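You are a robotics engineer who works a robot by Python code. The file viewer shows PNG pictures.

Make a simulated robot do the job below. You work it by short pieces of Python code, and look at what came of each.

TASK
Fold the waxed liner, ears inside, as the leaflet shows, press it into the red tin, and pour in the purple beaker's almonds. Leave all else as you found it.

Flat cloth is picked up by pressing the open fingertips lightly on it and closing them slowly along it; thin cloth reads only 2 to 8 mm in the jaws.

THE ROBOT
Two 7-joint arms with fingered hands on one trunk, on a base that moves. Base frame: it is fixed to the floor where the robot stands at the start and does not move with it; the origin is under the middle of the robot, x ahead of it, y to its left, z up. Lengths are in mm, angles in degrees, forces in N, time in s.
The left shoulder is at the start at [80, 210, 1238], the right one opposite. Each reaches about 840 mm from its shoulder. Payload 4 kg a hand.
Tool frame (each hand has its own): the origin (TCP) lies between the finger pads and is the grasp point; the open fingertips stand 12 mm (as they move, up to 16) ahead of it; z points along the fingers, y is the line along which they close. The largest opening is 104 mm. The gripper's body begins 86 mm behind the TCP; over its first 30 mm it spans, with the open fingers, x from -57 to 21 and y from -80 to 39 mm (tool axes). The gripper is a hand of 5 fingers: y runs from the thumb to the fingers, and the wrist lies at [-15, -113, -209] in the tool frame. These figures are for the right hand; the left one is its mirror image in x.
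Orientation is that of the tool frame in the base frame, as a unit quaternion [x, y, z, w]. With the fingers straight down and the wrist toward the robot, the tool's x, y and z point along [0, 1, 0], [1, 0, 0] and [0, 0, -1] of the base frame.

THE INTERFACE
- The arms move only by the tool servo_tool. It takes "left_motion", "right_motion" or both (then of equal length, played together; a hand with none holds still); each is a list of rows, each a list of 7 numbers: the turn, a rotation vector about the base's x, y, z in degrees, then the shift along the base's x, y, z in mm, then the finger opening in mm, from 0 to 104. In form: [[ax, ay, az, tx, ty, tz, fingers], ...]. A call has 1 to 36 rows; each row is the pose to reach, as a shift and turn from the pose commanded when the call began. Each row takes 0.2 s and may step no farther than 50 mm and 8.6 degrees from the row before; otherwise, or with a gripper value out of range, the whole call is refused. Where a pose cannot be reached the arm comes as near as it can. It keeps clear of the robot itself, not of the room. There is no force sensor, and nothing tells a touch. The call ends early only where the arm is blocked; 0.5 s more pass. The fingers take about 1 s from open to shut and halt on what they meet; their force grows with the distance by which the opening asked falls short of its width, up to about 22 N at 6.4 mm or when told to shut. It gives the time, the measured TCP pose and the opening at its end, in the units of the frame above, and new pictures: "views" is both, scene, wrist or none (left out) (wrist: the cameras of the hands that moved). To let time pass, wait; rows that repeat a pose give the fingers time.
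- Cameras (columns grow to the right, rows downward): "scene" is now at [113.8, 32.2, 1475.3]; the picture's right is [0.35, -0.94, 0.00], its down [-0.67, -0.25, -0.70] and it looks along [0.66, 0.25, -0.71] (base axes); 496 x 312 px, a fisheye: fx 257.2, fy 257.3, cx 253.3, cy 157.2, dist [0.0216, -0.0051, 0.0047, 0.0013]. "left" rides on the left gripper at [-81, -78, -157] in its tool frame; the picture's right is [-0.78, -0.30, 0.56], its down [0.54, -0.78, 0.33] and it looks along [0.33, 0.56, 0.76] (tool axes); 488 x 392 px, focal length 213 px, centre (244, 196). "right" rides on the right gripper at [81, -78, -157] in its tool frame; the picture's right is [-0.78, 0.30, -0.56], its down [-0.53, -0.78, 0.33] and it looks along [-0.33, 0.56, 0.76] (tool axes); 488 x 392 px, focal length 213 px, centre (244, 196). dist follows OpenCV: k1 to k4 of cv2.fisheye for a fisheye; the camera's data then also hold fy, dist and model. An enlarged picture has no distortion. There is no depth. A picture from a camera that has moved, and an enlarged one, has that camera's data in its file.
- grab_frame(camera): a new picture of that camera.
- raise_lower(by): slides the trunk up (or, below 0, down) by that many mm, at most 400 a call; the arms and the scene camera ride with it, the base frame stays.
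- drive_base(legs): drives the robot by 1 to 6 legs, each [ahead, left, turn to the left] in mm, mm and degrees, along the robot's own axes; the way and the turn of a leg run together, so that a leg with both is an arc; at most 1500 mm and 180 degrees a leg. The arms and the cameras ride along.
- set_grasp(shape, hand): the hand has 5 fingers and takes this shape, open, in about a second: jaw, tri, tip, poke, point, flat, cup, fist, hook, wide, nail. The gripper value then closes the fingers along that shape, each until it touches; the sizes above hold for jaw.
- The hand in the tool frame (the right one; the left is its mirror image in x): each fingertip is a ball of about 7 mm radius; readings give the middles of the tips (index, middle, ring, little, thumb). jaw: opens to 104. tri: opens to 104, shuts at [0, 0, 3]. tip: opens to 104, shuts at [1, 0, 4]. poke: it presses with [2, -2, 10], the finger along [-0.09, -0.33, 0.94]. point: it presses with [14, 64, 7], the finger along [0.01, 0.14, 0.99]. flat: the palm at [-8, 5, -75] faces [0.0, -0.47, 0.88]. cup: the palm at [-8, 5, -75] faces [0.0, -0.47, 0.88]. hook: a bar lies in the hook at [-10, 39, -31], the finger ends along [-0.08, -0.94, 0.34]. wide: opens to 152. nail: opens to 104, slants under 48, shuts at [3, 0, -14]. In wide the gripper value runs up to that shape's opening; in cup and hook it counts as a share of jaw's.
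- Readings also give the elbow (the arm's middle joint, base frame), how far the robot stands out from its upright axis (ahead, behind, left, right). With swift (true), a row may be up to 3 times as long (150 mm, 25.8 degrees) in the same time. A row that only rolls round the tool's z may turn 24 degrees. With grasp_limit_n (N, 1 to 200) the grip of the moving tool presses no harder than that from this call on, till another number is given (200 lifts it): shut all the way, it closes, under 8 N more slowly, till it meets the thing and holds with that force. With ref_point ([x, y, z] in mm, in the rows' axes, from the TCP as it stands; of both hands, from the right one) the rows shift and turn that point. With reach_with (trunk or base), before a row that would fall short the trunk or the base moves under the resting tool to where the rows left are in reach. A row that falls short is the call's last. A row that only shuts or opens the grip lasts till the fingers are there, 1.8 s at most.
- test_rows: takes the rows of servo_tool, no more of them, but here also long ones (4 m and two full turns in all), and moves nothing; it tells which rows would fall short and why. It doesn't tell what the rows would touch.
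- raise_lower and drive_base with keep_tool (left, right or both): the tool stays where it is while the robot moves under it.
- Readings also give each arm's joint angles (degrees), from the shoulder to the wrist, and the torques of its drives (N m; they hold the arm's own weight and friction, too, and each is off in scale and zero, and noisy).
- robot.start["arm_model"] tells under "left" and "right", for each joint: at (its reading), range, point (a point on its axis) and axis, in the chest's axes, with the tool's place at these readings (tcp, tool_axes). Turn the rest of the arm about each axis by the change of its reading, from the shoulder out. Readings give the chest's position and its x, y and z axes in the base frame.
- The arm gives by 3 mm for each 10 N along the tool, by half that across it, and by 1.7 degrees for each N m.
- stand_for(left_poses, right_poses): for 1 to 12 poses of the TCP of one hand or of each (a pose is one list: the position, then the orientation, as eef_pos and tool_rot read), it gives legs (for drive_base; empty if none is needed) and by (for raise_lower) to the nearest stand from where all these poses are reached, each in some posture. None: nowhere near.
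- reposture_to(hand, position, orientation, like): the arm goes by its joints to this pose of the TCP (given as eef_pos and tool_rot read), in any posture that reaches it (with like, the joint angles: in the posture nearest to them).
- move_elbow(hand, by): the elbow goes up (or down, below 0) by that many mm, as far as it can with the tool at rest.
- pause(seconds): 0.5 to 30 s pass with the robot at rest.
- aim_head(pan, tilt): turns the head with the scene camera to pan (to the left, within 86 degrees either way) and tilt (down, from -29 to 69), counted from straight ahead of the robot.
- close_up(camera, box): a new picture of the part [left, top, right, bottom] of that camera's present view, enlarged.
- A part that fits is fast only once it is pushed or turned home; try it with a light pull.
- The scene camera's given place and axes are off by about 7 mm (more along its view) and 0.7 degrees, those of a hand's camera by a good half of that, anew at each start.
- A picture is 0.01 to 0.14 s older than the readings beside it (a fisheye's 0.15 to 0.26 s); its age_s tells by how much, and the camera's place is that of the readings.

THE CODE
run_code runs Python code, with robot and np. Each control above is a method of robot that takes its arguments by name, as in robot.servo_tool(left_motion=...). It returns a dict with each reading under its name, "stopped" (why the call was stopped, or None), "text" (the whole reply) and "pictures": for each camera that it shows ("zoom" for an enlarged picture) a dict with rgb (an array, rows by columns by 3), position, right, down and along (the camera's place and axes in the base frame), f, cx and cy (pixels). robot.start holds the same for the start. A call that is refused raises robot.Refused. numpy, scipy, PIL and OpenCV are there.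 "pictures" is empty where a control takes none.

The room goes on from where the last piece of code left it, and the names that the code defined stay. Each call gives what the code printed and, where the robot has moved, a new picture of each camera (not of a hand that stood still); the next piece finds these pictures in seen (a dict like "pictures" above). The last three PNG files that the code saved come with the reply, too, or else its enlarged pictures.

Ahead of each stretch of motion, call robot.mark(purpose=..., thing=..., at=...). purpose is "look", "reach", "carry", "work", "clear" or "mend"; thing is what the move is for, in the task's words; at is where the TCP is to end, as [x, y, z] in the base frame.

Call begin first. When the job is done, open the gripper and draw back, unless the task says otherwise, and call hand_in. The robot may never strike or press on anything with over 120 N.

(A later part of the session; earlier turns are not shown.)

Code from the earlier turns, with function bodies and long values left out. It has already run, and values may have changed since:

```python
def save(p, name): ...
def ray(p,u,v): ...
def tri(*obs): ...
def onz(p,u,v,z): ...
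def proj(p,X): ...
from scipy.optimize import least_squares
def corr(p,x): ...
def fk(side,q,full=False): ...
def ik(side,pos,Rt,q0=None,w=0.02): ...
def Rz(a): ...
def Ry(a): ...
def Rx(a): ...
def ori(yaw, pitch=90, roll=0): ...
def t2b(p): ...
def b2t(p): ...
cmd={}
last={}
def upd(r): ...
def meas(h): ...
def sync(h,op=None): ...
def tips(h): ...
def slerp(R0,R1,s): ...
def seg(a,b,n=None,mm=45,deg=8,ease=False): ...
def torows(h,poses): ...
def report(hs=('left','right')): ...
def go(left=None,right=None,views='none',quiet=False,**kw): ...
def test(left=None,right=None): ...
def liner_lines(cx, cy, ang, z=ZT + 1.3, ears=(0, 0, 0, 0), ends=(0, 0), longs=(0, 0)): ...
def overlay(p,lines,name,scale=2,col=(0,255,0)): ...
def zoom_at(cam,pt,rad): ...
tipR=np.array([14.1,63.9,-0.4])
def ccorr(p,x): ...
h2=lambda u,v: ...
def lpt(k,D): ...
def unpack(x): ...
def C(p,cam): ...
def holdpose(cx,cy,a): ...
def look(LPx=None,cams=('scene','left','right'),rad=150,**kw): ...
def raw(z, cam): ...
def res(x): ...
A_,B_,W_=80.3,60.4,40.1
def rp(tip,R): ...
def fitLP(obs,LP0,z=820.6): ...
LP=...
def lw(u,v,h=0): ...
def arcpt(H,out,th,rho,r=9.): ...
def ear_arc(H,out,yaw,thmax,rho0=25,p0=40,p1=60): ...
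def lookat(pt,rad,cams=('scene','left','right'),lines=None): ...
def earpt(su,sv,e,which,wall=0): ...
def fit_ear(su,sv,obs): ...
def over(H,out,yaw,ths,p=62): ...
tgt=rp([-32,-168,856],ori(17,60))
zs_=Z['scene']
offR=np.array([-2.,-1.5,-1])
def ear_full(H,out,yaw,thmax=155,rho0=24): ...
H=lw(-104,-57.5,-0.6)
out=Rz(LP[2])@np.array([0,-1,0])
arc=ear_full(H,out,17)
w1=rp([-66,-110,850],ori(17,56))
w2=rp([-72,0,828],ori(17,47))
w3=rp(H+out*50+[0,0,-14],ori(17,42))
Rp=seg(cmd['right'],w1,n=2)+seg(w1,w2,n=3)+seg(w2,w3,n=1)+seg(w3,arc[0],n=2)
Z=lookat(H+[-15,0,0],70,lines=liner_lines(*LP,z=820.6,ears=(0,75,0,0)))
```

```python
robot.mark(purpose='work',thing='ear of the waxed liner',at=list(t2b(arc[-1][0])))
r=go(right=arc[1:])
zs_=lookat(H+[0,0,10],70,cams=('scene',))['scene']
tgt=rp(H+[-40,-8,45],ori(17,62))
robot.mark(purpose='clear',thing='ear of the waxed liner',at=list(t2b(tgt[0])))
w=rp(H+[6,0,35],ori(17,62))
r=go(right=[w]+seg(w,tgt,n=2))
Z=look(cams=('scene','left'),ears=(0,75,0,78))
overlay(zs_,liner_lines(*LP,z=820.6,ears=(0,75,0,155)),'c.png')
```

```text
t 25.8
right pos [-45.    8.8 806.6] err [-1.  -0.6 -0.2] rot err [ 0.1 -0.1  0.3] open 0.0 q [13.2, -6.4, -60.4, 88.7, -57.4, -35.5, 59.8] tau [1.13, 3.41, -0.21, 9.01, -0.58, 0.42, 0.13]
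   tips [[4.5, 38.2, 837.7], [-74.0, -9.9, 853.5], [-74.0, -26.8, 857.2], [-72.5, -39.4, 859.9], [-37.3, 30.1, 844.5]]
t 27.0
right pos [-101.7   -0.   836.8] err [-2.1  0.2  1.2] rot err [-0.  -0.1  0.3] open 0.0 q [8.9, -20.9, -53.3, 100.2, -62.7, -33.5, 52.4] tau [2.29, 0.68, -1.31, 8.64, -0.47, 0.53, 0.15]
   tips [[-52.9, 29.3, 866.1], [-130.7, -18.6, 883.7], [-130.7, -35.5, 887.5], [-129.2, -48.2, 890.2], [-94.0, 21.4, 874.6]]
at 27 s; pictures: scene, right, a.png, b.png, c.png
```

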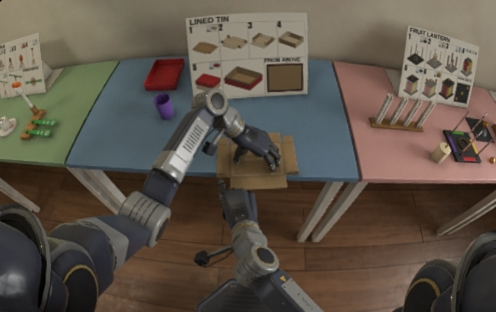

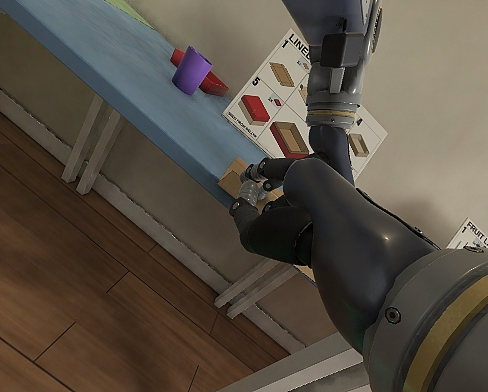

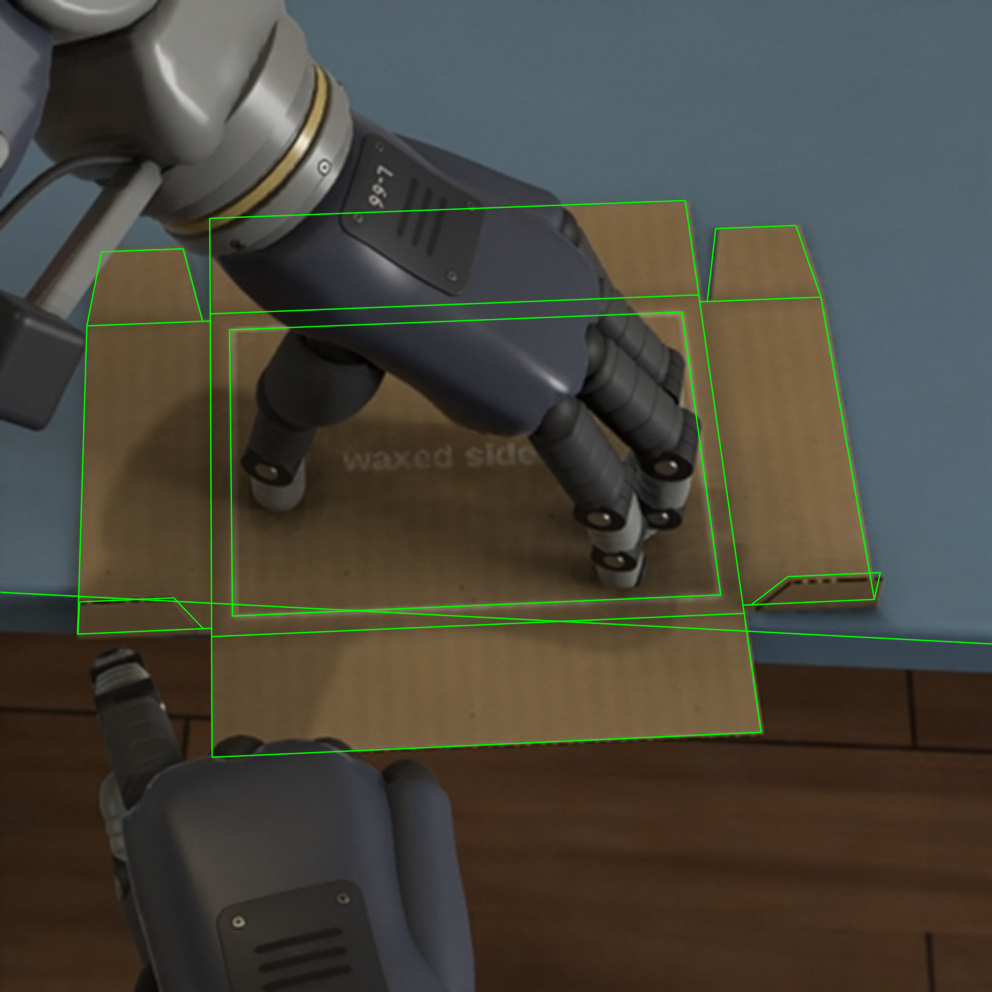

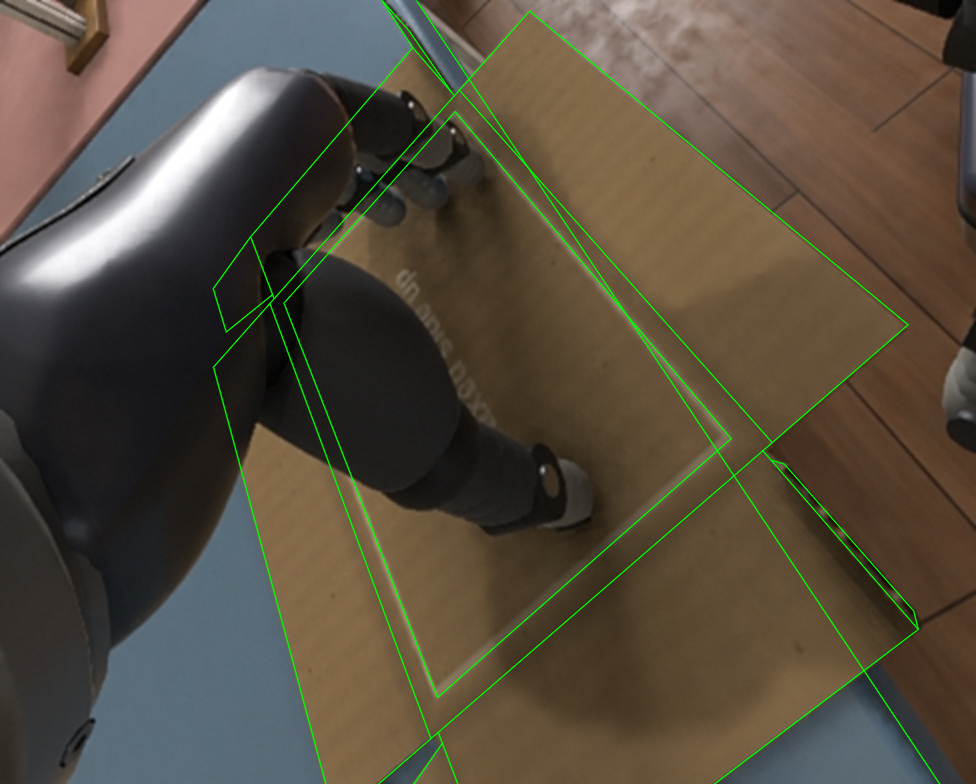

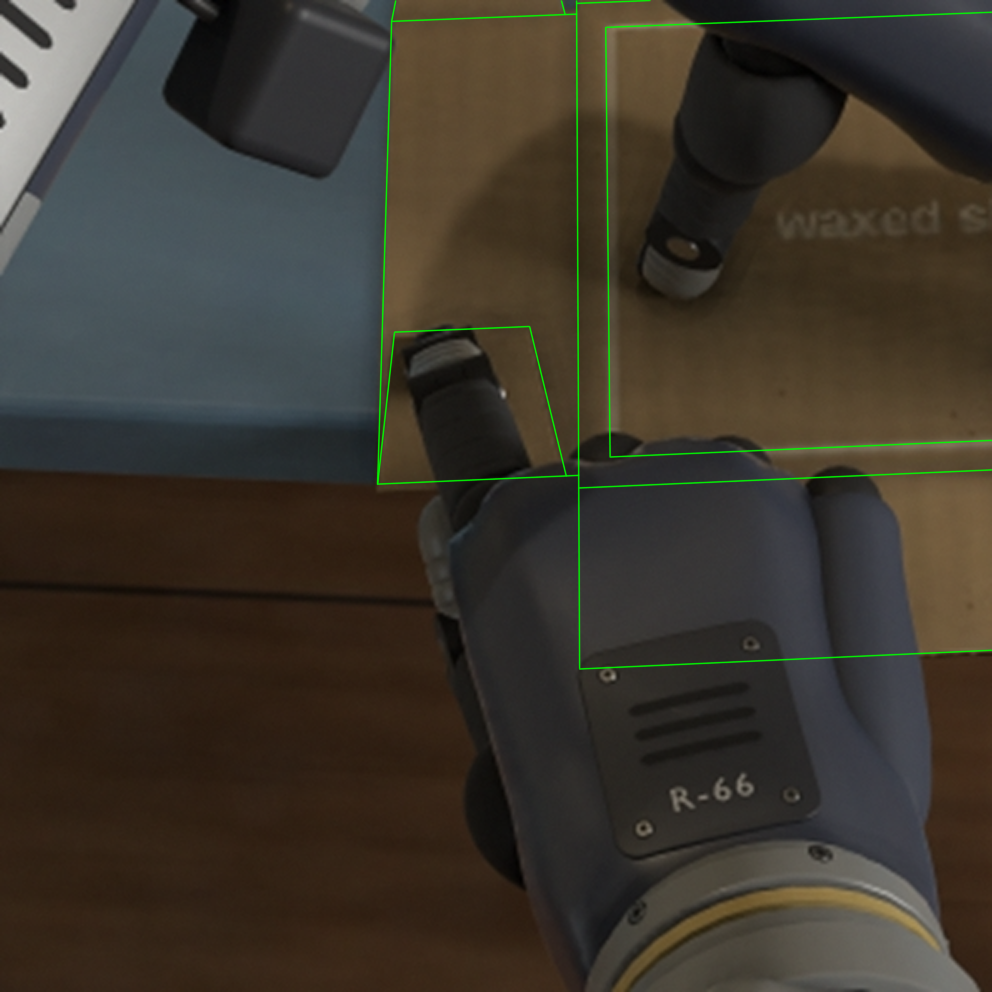

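```python
H=lw(-20,-60.4,-0.6)
R1=ori(17,48)
a=[rp(arcpt(H,out,t,33),R1) for t in (-8,10,27,42,42)]
w1=rp(H+out*62+[0,10,5],ori(17,52)); w2=rp(H+out*52+[0,0,-13],R1)
robot.mark(purpose='work',thing='long wall of the waxed liner',at=list(t2b(a[-1][0])))
back=rp(H+out*62+[0,-10,8],R1)
r=go(right=seg(cmd['right'],w1,n=3)+[w2]+a+[back])
tgt=rp([-85,-215,815],ori(20,44))
robot.mark(purpose='clear',thing='waxed liner',at=list(t2b(tgt[0])))
r=go(right=seg(cmd['right'],tgt,n=4,ease=True))
Z=look(ears=(0,75,0,78),longs=(0,22))
test(left=[[cmd['left'][0]+[0,0,50],ori(-99),104],[np.array([57,-61,850]),ori(-10),104],[np.array([57,-61,815]),ori(75),104],[np.array([100,-61,815]),ori(-10),104],[np.array([45,-61,815]),ori(-100),104],[np.array([40,-61,815]),ori(-135),104]])
```

```text
t 29.4
right pos [-109.2  -90.9  788.6] err [-2.9 -0.7  2.7] rot err [-0.1  0.   0.2] open 96.2 q [-28.1, -28.1, -12.4, 91.3, -124.8, -27.8, 126.3] tau [1.33, 0.98, -0.12, 8.69, -0.47, -1.02, 0.15]
   tips [[-68.2, -64.0, 832.7], [-148.0, -112.5, 826.2], [-148.8, -129.6, 828.7], [-147.9, -142.4, 830.8], [-110.5, -72.3, 828.6]]
t 30.8
right pos [-119.2 -242.7  770. ] err [ 0.4 -0.9  0.2] rot err [ 0.1 -0.   0.1] open 96.2 q [-66.5, -45.7, 15.9, 85.6, -130.6, -45.0, 158.8] tau [2.12, -5.52, 1.61, 6.98, -0.27, -1.39, 0.06]
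   tips [[-83.8, -215.1, 814.7], [-159.3, -267.2, 804.3], [-159.4, -284.4, 806.3], [-158.0, -297.2, 808.1], [-124.1, -225.3, 810.2]]
every row is in reach
left fingertips at the last pose, as now bent (base frame): [[598.0, 139.0, 812.0], [613.0, 133.0, 812.0], [628.0, 125.0, 816.0], [642.0, 122.0, 832.0], [645.0, 235.0, 813.0]]
at 31 s; pictures: scene, right, a.png, b.png, c.png
```

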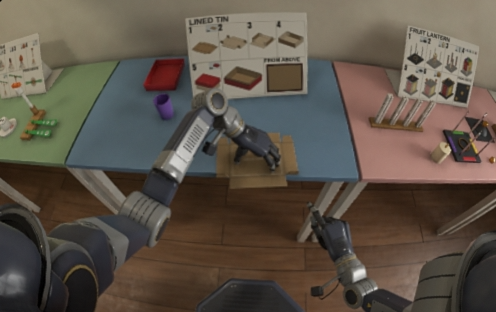

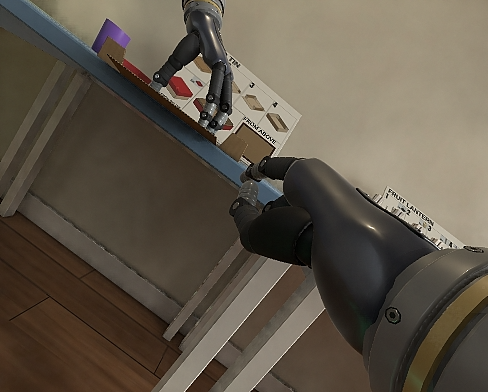

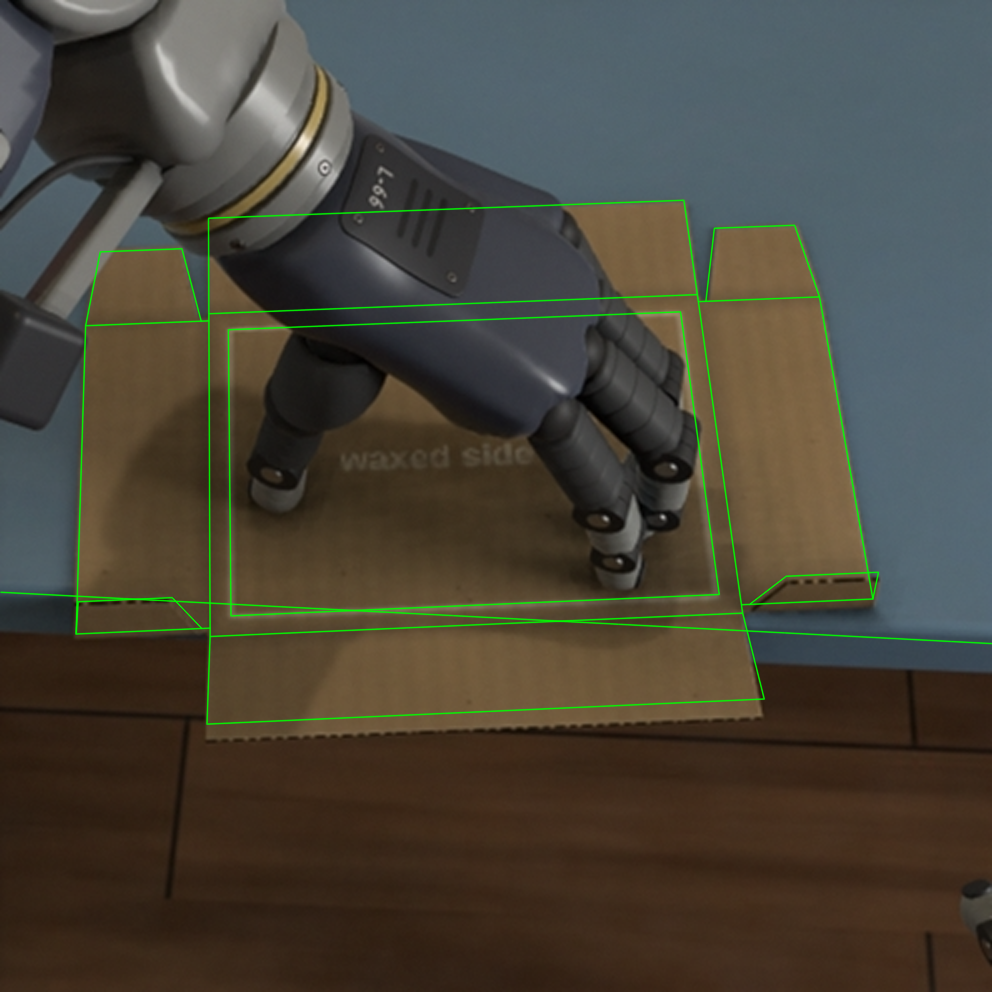

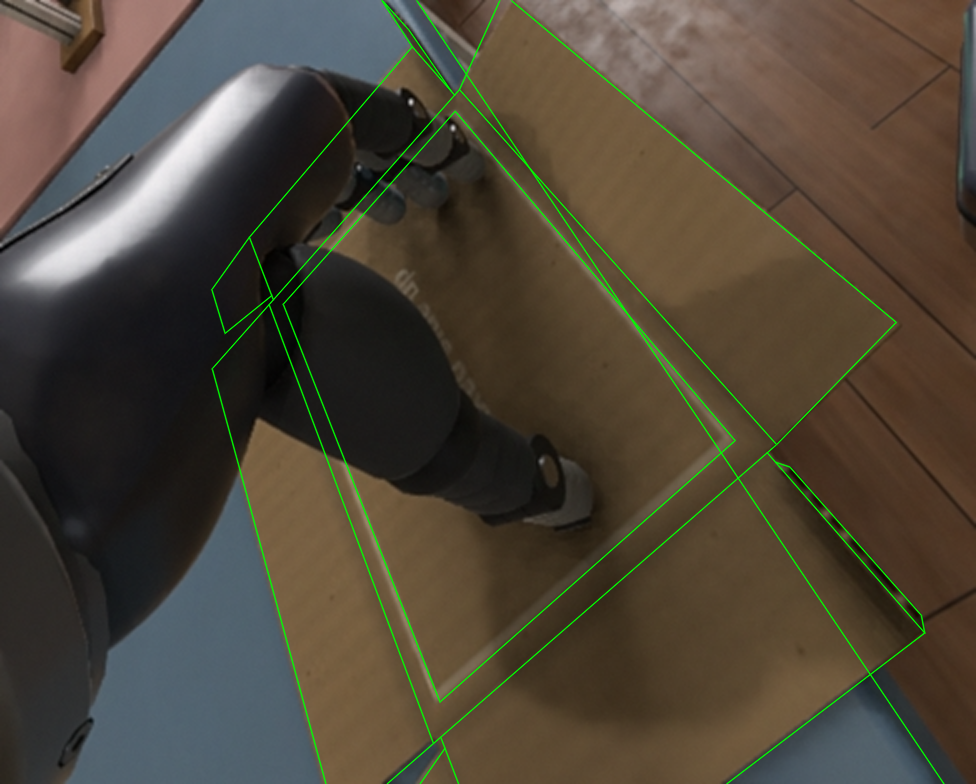

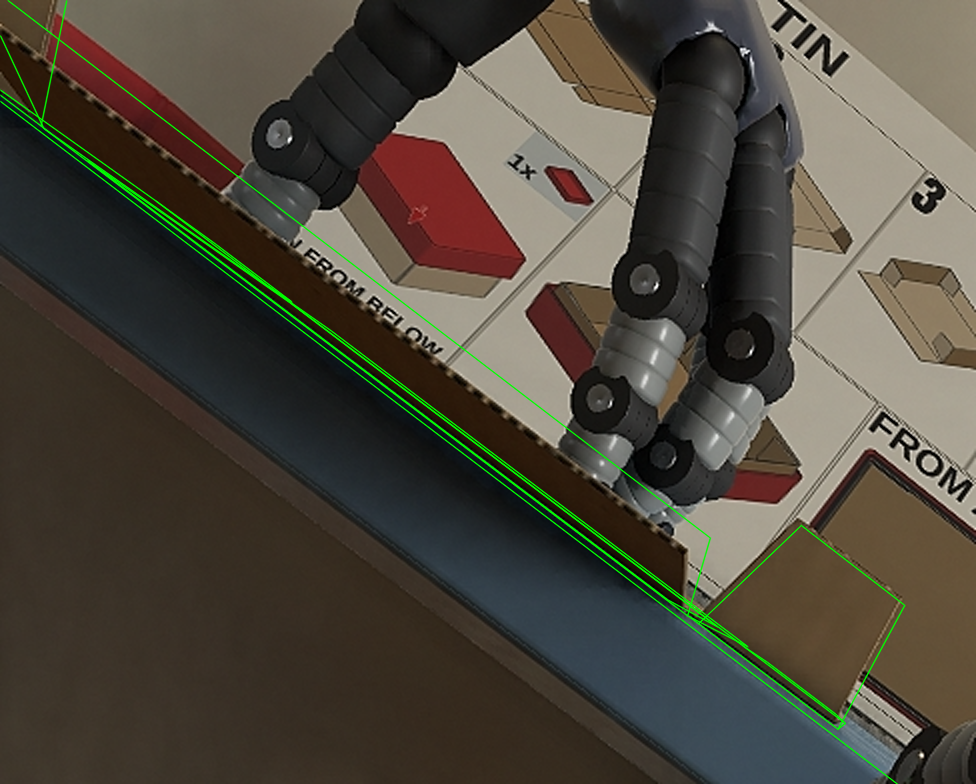

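```python
H=lw(45,-60.4,-0.6)
a=[rp(arcpt(H,out,t,32),R1) for t in (5,28,48,63,63)]
w2=rp(H+out*54+[0,-8,-8],R1)
robot.mark(purpose='work',thing='long wall of the waxed liner',at=list(t2b(a[-1][0])))
back=rp(H+out*58+[0,-20,16],R1)
r=go(right=seg(cmd['right'],w2,n=3)+a+[back])
tgt=rp([-85,-215,820],ori(20,46))
robot.mark(purpose='clear',thing='waxed liner',at=list(t2b(tgt[0])))
r=go(right=seg(cmd['right'],tgt,n=3,ease=True))
Z=look(ears=(0,75,0,78),longs=(0,26))
```

```text
t 33.1
right pos [ -95.  -166.8  793.5] err [ 0.2 -2.5 -0.4] rot err [ 0.1 -0.1  0.4] open 0.3 q [-52.3, -35.5, 9.9, 95.2, -119.1, -29.0, 134.1] tau [1.23, -1.39, 1.16, 8.61, -0.38, -1.05, 0.09]
   tips [[-54.5, -139.8, 837.1], [-133.8, -188.7, 831.0], [-134.6, -205.8, 833.4], [-133.7, -218.6, 835.4], [-96.5, -148.4, 833.5]]
t 34.3
right pos [-120.4 -243.8  774.8] err [ 0.7 -1.4 -1.5] rot err [-0.1  0.3  0. ] open 96.1 q [-67.6, -48.0, 16.2, 89.4, -126.3, -42.1, 155.4] tau [2.1, -6.15, 1.48, 7.61, -0.32, -1.34, 0.11]
   tips [[-81.7, -215.5, 817.9], [-159.1, -267.7, 811.0], [-159.1, -284.8, 813.3], [-157.7, -297.6, 815.3], [-123.7, -225.7, 814.9]]
at 34 s; pictures: scene, right, a.png, b.png, c.png
```

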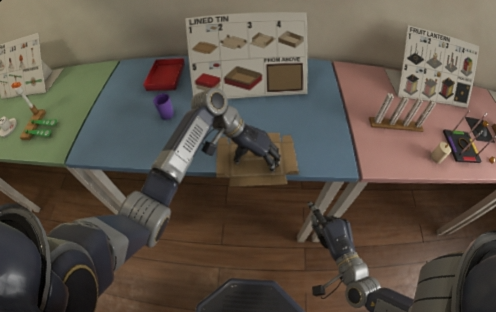

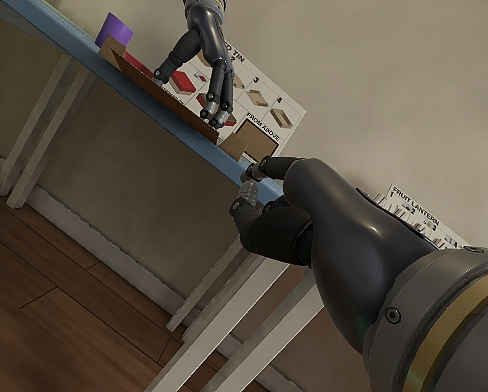

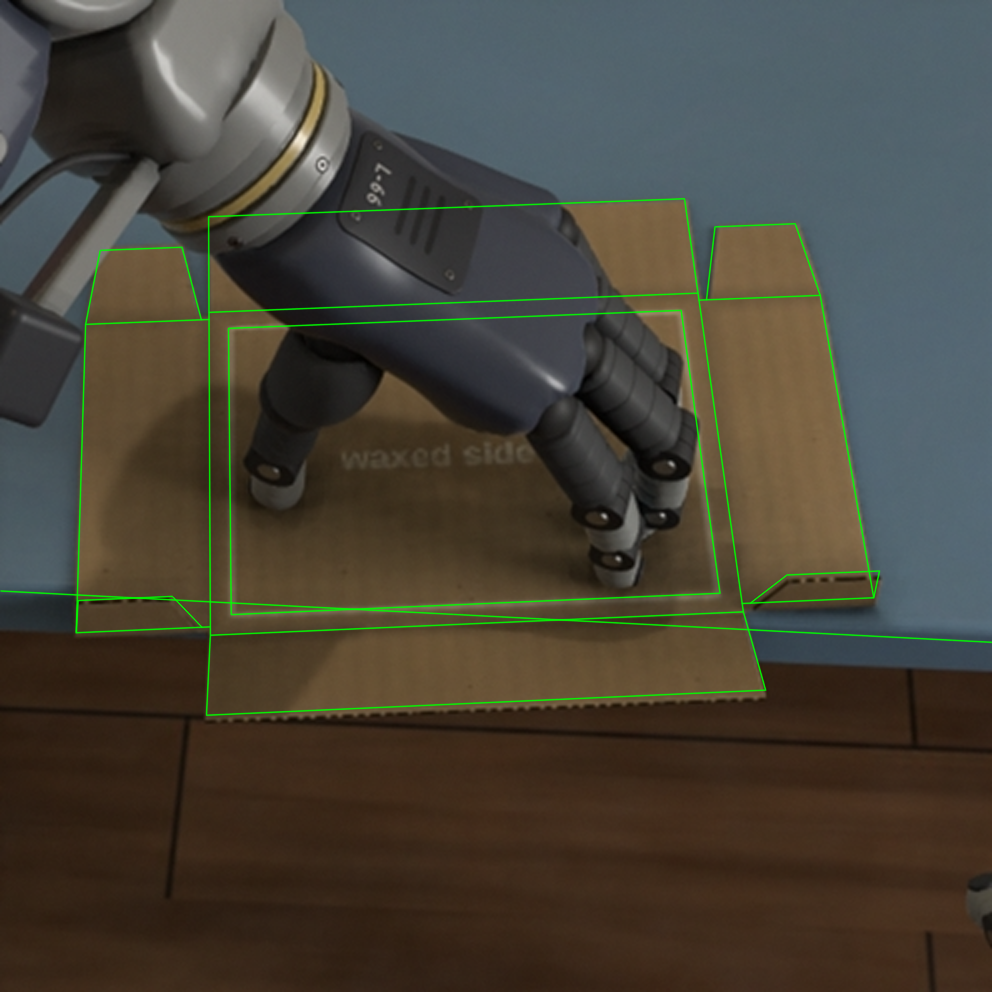

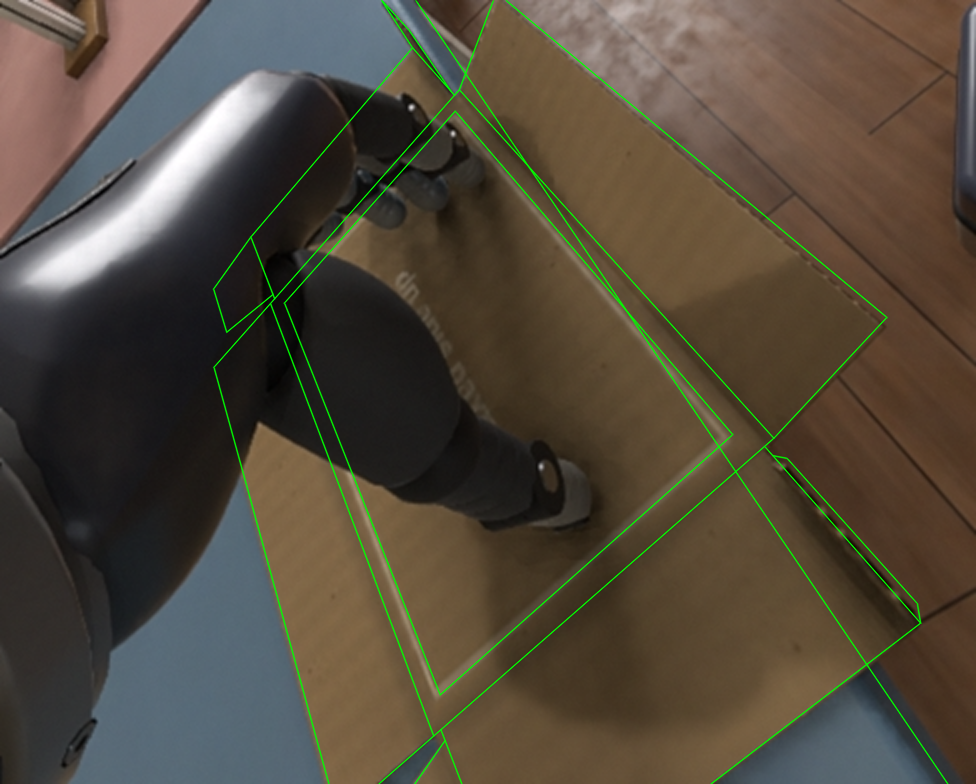

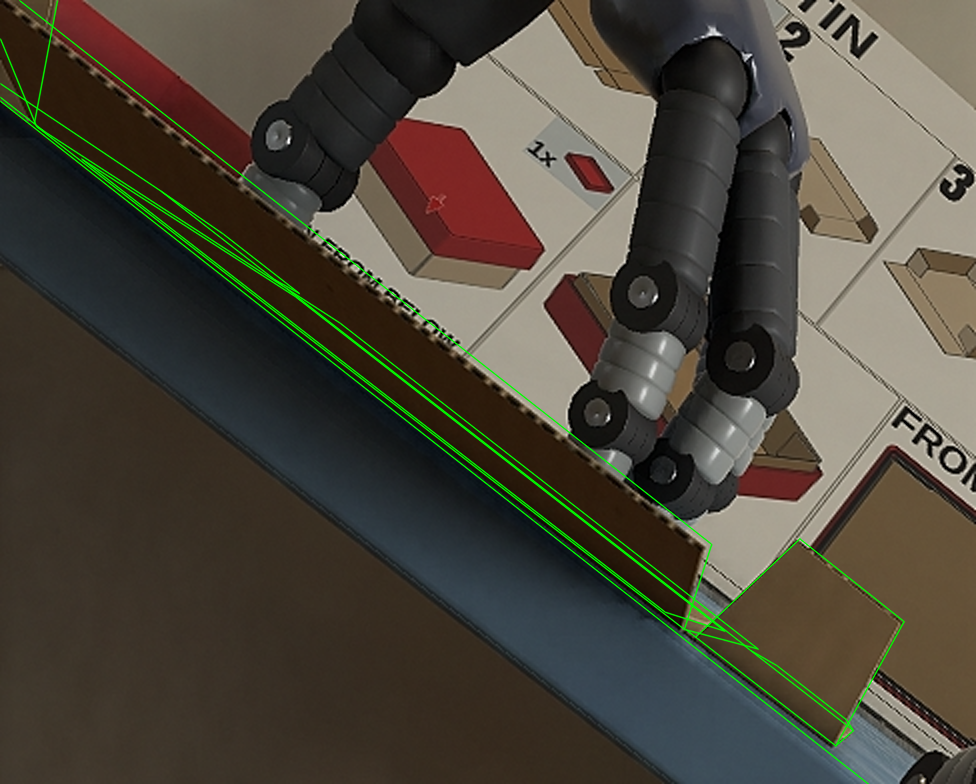

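```python
offL=np.array([-1.2,-1.2,2.6])
R0=ori(-101)
ctr=np.array([LP[0],LP[1],0])+R0@np.array([-4,0,0])
robot.mark(purpose='reach',thing='waxed liner',at=list(t2b(ctr+[0,0,816])))
w=[cmd['left'][0]+[0,0,16],cmd['left'][1],92]
r=go(left=[w]+seg(w,[ctr+[0,0,848]-offL,R0,104],n=2))
r=upd(robot.set_grasp(shape='wide',hand='left')); cmd['left'][2]=152.; report(['left']); print(last['left_fingertips'])
tl=tips('left')
z=C(zoom_at('right',tl[4],35),'right'); save(z,'a.png')
z=C(zoom_at('right',tl[1],35),'right'); save(z,'b.png')
z=C(zoom_at('scene',[LP[0],LP[1],830],150),'scene'); overlay(z,liner_lines(*LP,z=820.6,ears=(0,75,0,78),longs=(0,24)),'c.png')
```

```text
t 35.4
left pos [ 51.8 -60.8 846.2] err [-2.1 -1.9  0.8] rot err [-0.1  0.   0.4] open 99.0 q [0.4, 44.5, -24.4, 53.5, 53.6, -89.0, -80.2] tau [0.59, 11.24, 1.37, 5.97, 0.94, 0.13, -0.01]
   tips [[35.0, -117.7, 843.8], [52.4, -120.5, 842.6], [67.2, -123.8, 846.1], [83.8, -122.7, 863.5], [62.4, -1.7, 844.0]]
left pos [ 52.  -60.6 846.1] err [-1.9 -1.6  0.7] rot err [0.  0.  0.4] open 150.0 q [0.4, 44.5, -24.4, 53.5, 53.6, -89.0, -80.2] tau [0.24, 10.83, 1.35, 5.7, 1.03, 0.2, -0.02]
   tips [[31.2, -139.4, 858.8], [47.6, -141.8, 857.4], [64.8, -143.3, 859.7], [81.9, -142.4, 881.2], [66.8, 20.7, 860.6]]
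[[-6.0, 81.3, -12.7], [10.6, 80.7, -11.3], [27.8, 79.0, -13.6], [44.4, 75.0, -35.1], [-0.4, -82.6, -14.5]]
at 36 s; pictures: scene, left, a.png, b.png, c.png
```

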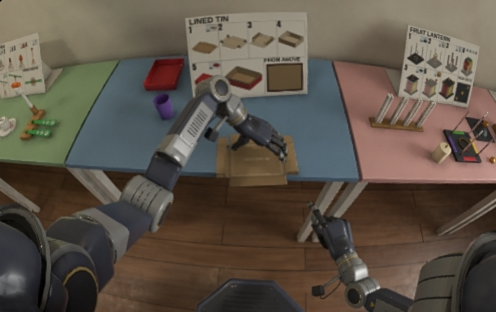

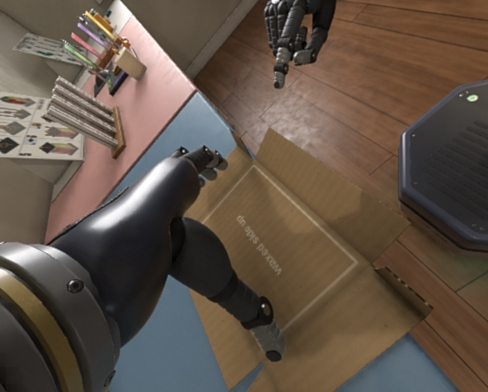

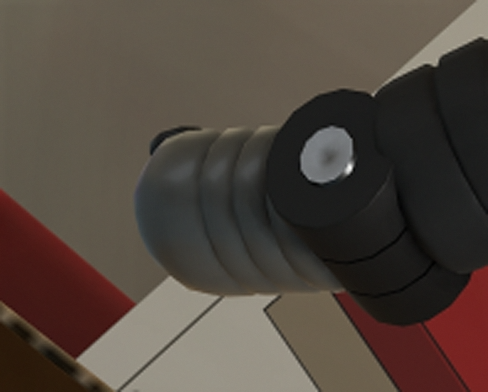

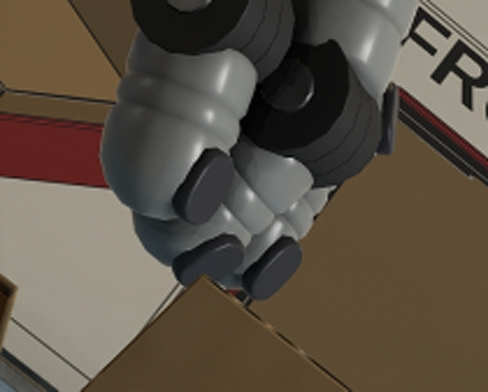

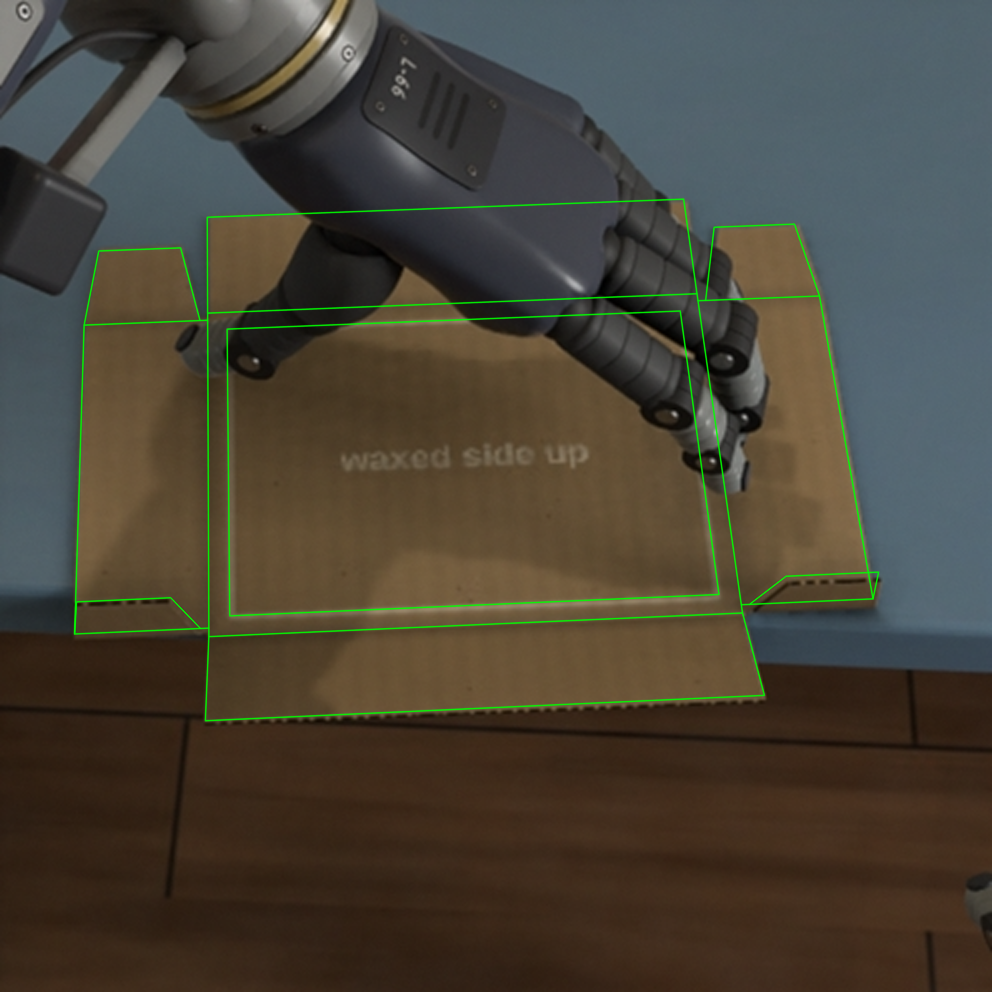

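```python
def Rw(yaw): return ori(yaw,90.6)@Ry(12)
tT=np.array([-0.4,-82.6,-14.5]);tI=np.array([-6.0,81.3,-12.7]);mid=(tT+tI)/2
print(Rw(0)@tT,Rw(0)@tI,Rw(0)@np.array([10.6,80.7,-11.3]))
zmid=820.6+8.1-2.2-2.0
def wp(cx,cy,yaw,dz=0): return [np.array([cx+1.5,cy+1.5,zmid+dz])-Rw(yaw)@mid,Rw(yaw),152.]
cx0,cy0=LP[0],LP[1]
pre=seg(cmd['left'],wp(cx0,cy0,-101,14),n=2)+[wp(cx0,cy0,-101,5),wp(cx0,cy0,-101,0)]
n=24; rot=[]
for i in range(1,n+1):
    s_=i/n; s_=0.8*s_+0.2*(1-np.cos(np.pi*s_))/2; yaw=-101+174*s_
    cx=np.interp(yaw,[-101,-70,-35,-10,10,35,55,73],[cx0,72,95,103,103,92,74,56])
    rot.append(wp(cx,cy0+4*s_,yaw))
test(left=pre+rot)
r=go(left=pre); print(last['left_fingertips'])
z=C(zoom_at('scene',[LP[0],LP[1],830],150),'scene'); overlay(z,liner_lines(*LP,z=820.6,ears=(0,75,0,78),longs=(0,24)),'c.png')
```

```text
[-82.4  -3.4  15. ] [81.4 -8.5 10.3] [80.8  8.  12.4]
every row is in reach
left fingertips at the last pose, as now bent (base frame): [[633.0, 279.0, 824.0], [616.0, 277.0, 825.0], [600.0, 274.0, 831.0], [589.0, 269.0, 856.0], [643.0, 115.0, 827.0]]
t 37.7
left pos [ 62.2 -62.8 814.2] err [-1.6 -1.7  2.3] rot err [-0.4  0.2 -0.1] open 151.8 q [2.3, 36.8, -25.2, 59.3, 50.5, -78.2, -88.7] tau [0.28, 9.74, 0.98, 5.28, 0.75, 0.22, 0.0]
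   tips [[37.4, -143.3, 827.7], [54.3, -145.6, 828.4], [69.7, -149.0, 836.0], [83.9, -146.7, 860.0], [74.8, 19.1, 829.2]]
[[-5.9, 83.8, -15.2], [10.9, 82.8, -12.4], [27.9, 83.2, -16.6], [46.1, 78.1, -37.3], [-0.3, -82.8, -15.2]]
at 38 s; pictures: scene, left, c.png
```

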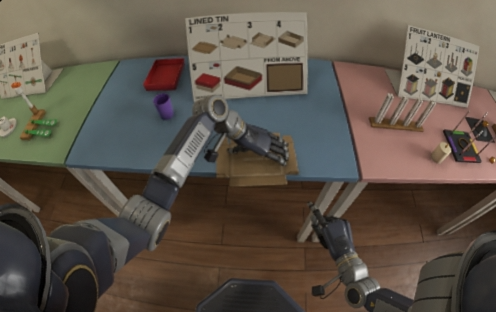

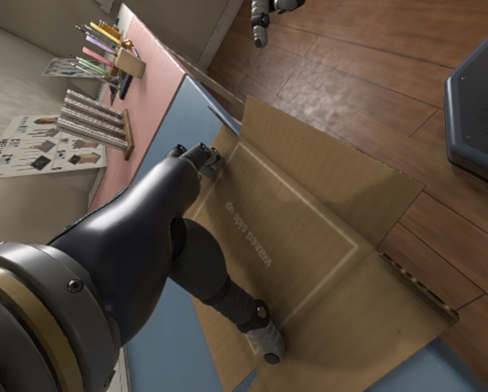

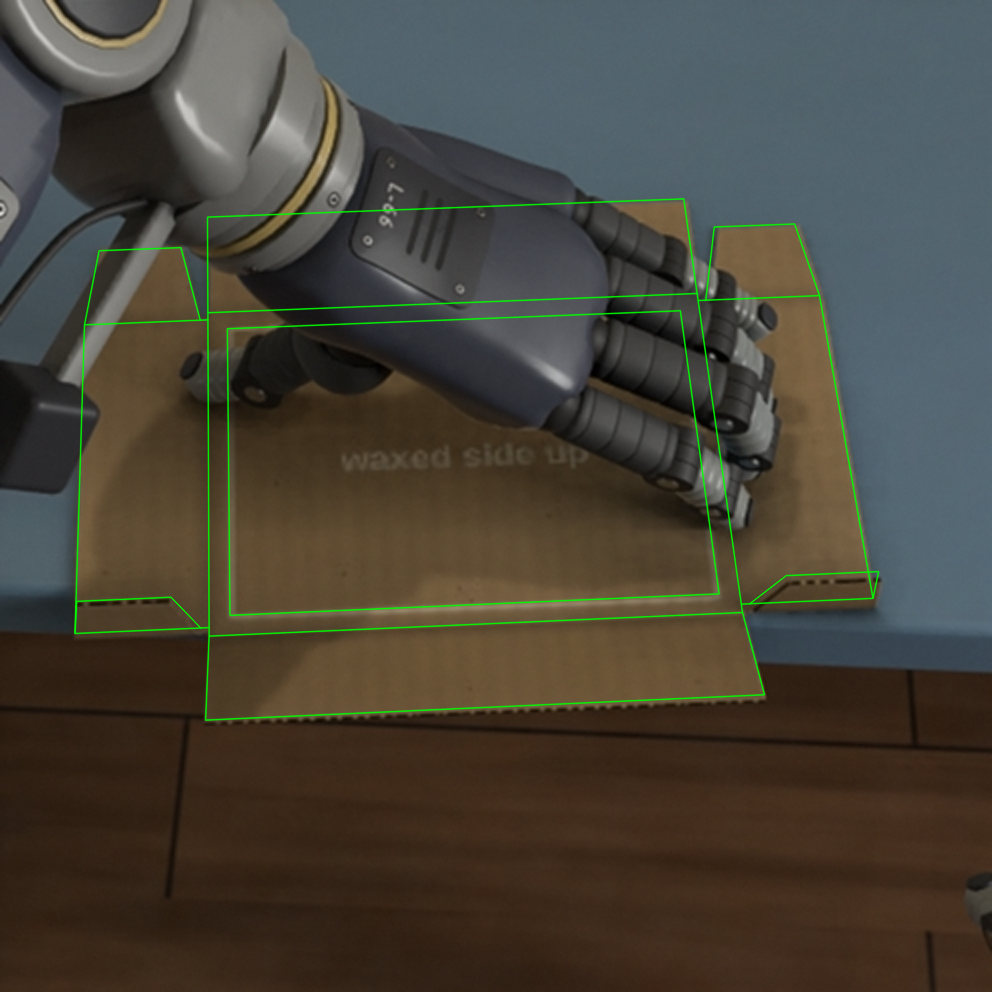

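```python
def Rw(yaw): return ori(yaw,90.2)@Ry(16)
tT=np.array([-0.3,-82.8,-15.0]);tI=np.array([-5.9,83.6,-14.6]);mid=(tT+tI)/2
zmid=820.6+8.1-2.0-2.8
rot=[];rc=[]
for i in range(1,n+1):
    s_=i/n; s_=0.8*s_+0.2*(1-np.cos(np.pi*s_))/2; yaw=-101+174*s_
    cx=np.interp(yaw,[-101,-70,-35,-10,10,35,55,73],[cx0,72,95,103,103,92,74,56])
    rot.append(wp(cx,cy0+4*s_,yaw)); rc.append([cx,cy0+4*s_,LP[2]+174*s_])
robot.mark(purpose='carry',thing='waxed liner',at=list(t2b(rot[-1][0])))
r=go(left=[wp(cx0,cy0,-101)]+rot[:8]); print(last['left_fingertips'],rc[7])
Z=look(rc[7],cams=('scene','left'),ears=(0,75,0,78),longs=(0,24))
```

```text
t 39.9
left pos [ 92.3 -54.9 813.7] err [-1.8 -2.   3.2] rot err [-0.4 -0.6 -0.2] open 151.9 q [-6.4, 25.1, -21.6, 74.4, 8.0, -57.5, -23.9] tau [0.93, 6.44, 0.48, 5.09, -0.18, 0.45, 0.03]
   tips [[142.6, -120.5, 825.9], [154.7, -109.6, 829.3], [165.8, -99.3, 838.1], [170.6, -87.4, 863.0], [31.3, 2.4, 828.0]]
[[-5.7, 82.3, -13.7], [10.9, 82.8, -12.4], [27.9, 83.2, -16.6], [46.1, 78.1, -37.3], [0.1, -83.4, -15.6]] [np.float64(87.83714285714285), np.float64(-59.61528357424792), np.float64(-28.609947161835265)]
at 40 s; pictures: scene, left, a.png, b.png
```

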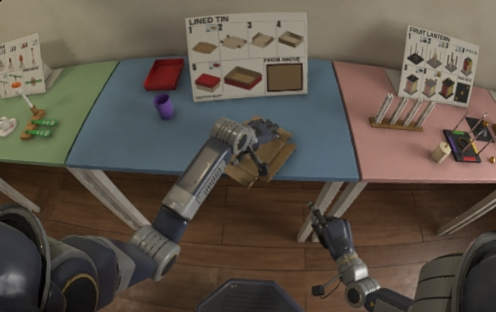

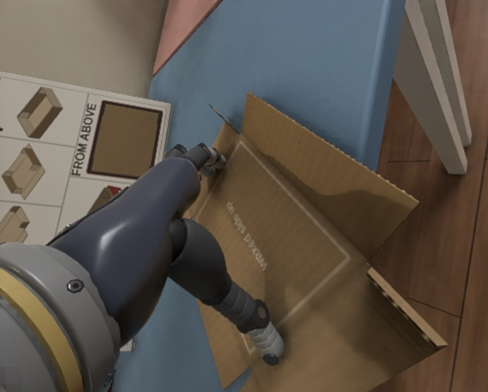

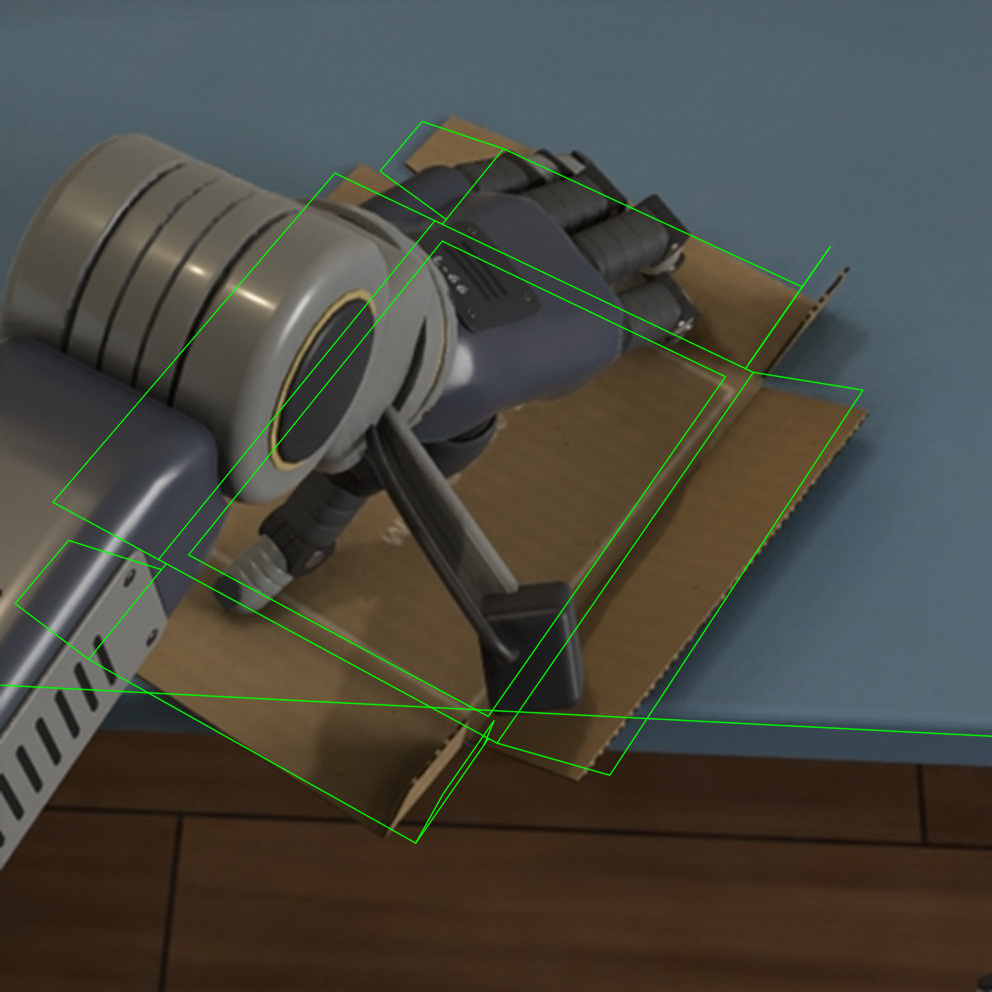

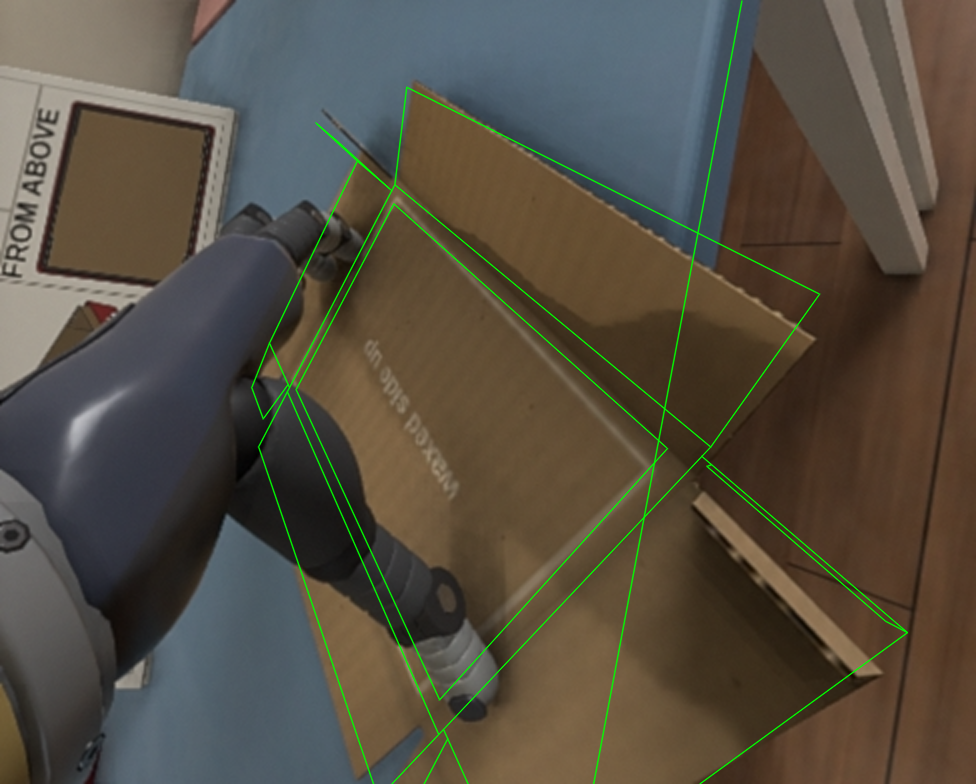

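```python
r=go(left=rot[8:]); print(last['left_fingertips'],rc[-1])
LPg=[rc[-1][0],rc[-1][1],rc[-1][2]-8]
Z=look(LPg,cams=('scene','left','right'),ears=(0,75,0,78),longs=(0,24))
```

```text
t 43.6
left pos [ 52.4 -54.7 815.1] err [ 1.8 -0.9  4.6] rot err [ 0.8 -0.3 -0.6] open 151.6 q [-35.1, 61.1, -2.9, 14.4, -28.7, -101.2, 103.9] tau [-0.08, 11.04, -0.29, 3.87, 0.18, -0.3, 0.11]
   tips [[86.1, 20.8, 827.6], [70.7, 26.2, 830.9], [56.3, 31.1, 839.6], [43.5, 29.5, 864.5], [31.1, -135.6, 829.2]]
[[-5.7, 82.3, -13.7], [10.9, 82.8, -12.4], [27.9, 83.2, -16.6], [46.1, 78.1, -37.3], [0.1, -83.4, -15.6]] [np.float64(56.0), np.float64(-56.881950240914584), np.float64(90.29005283816474)]
at 44 s; pictures: scene, left, a.png, b.png, c.png
```

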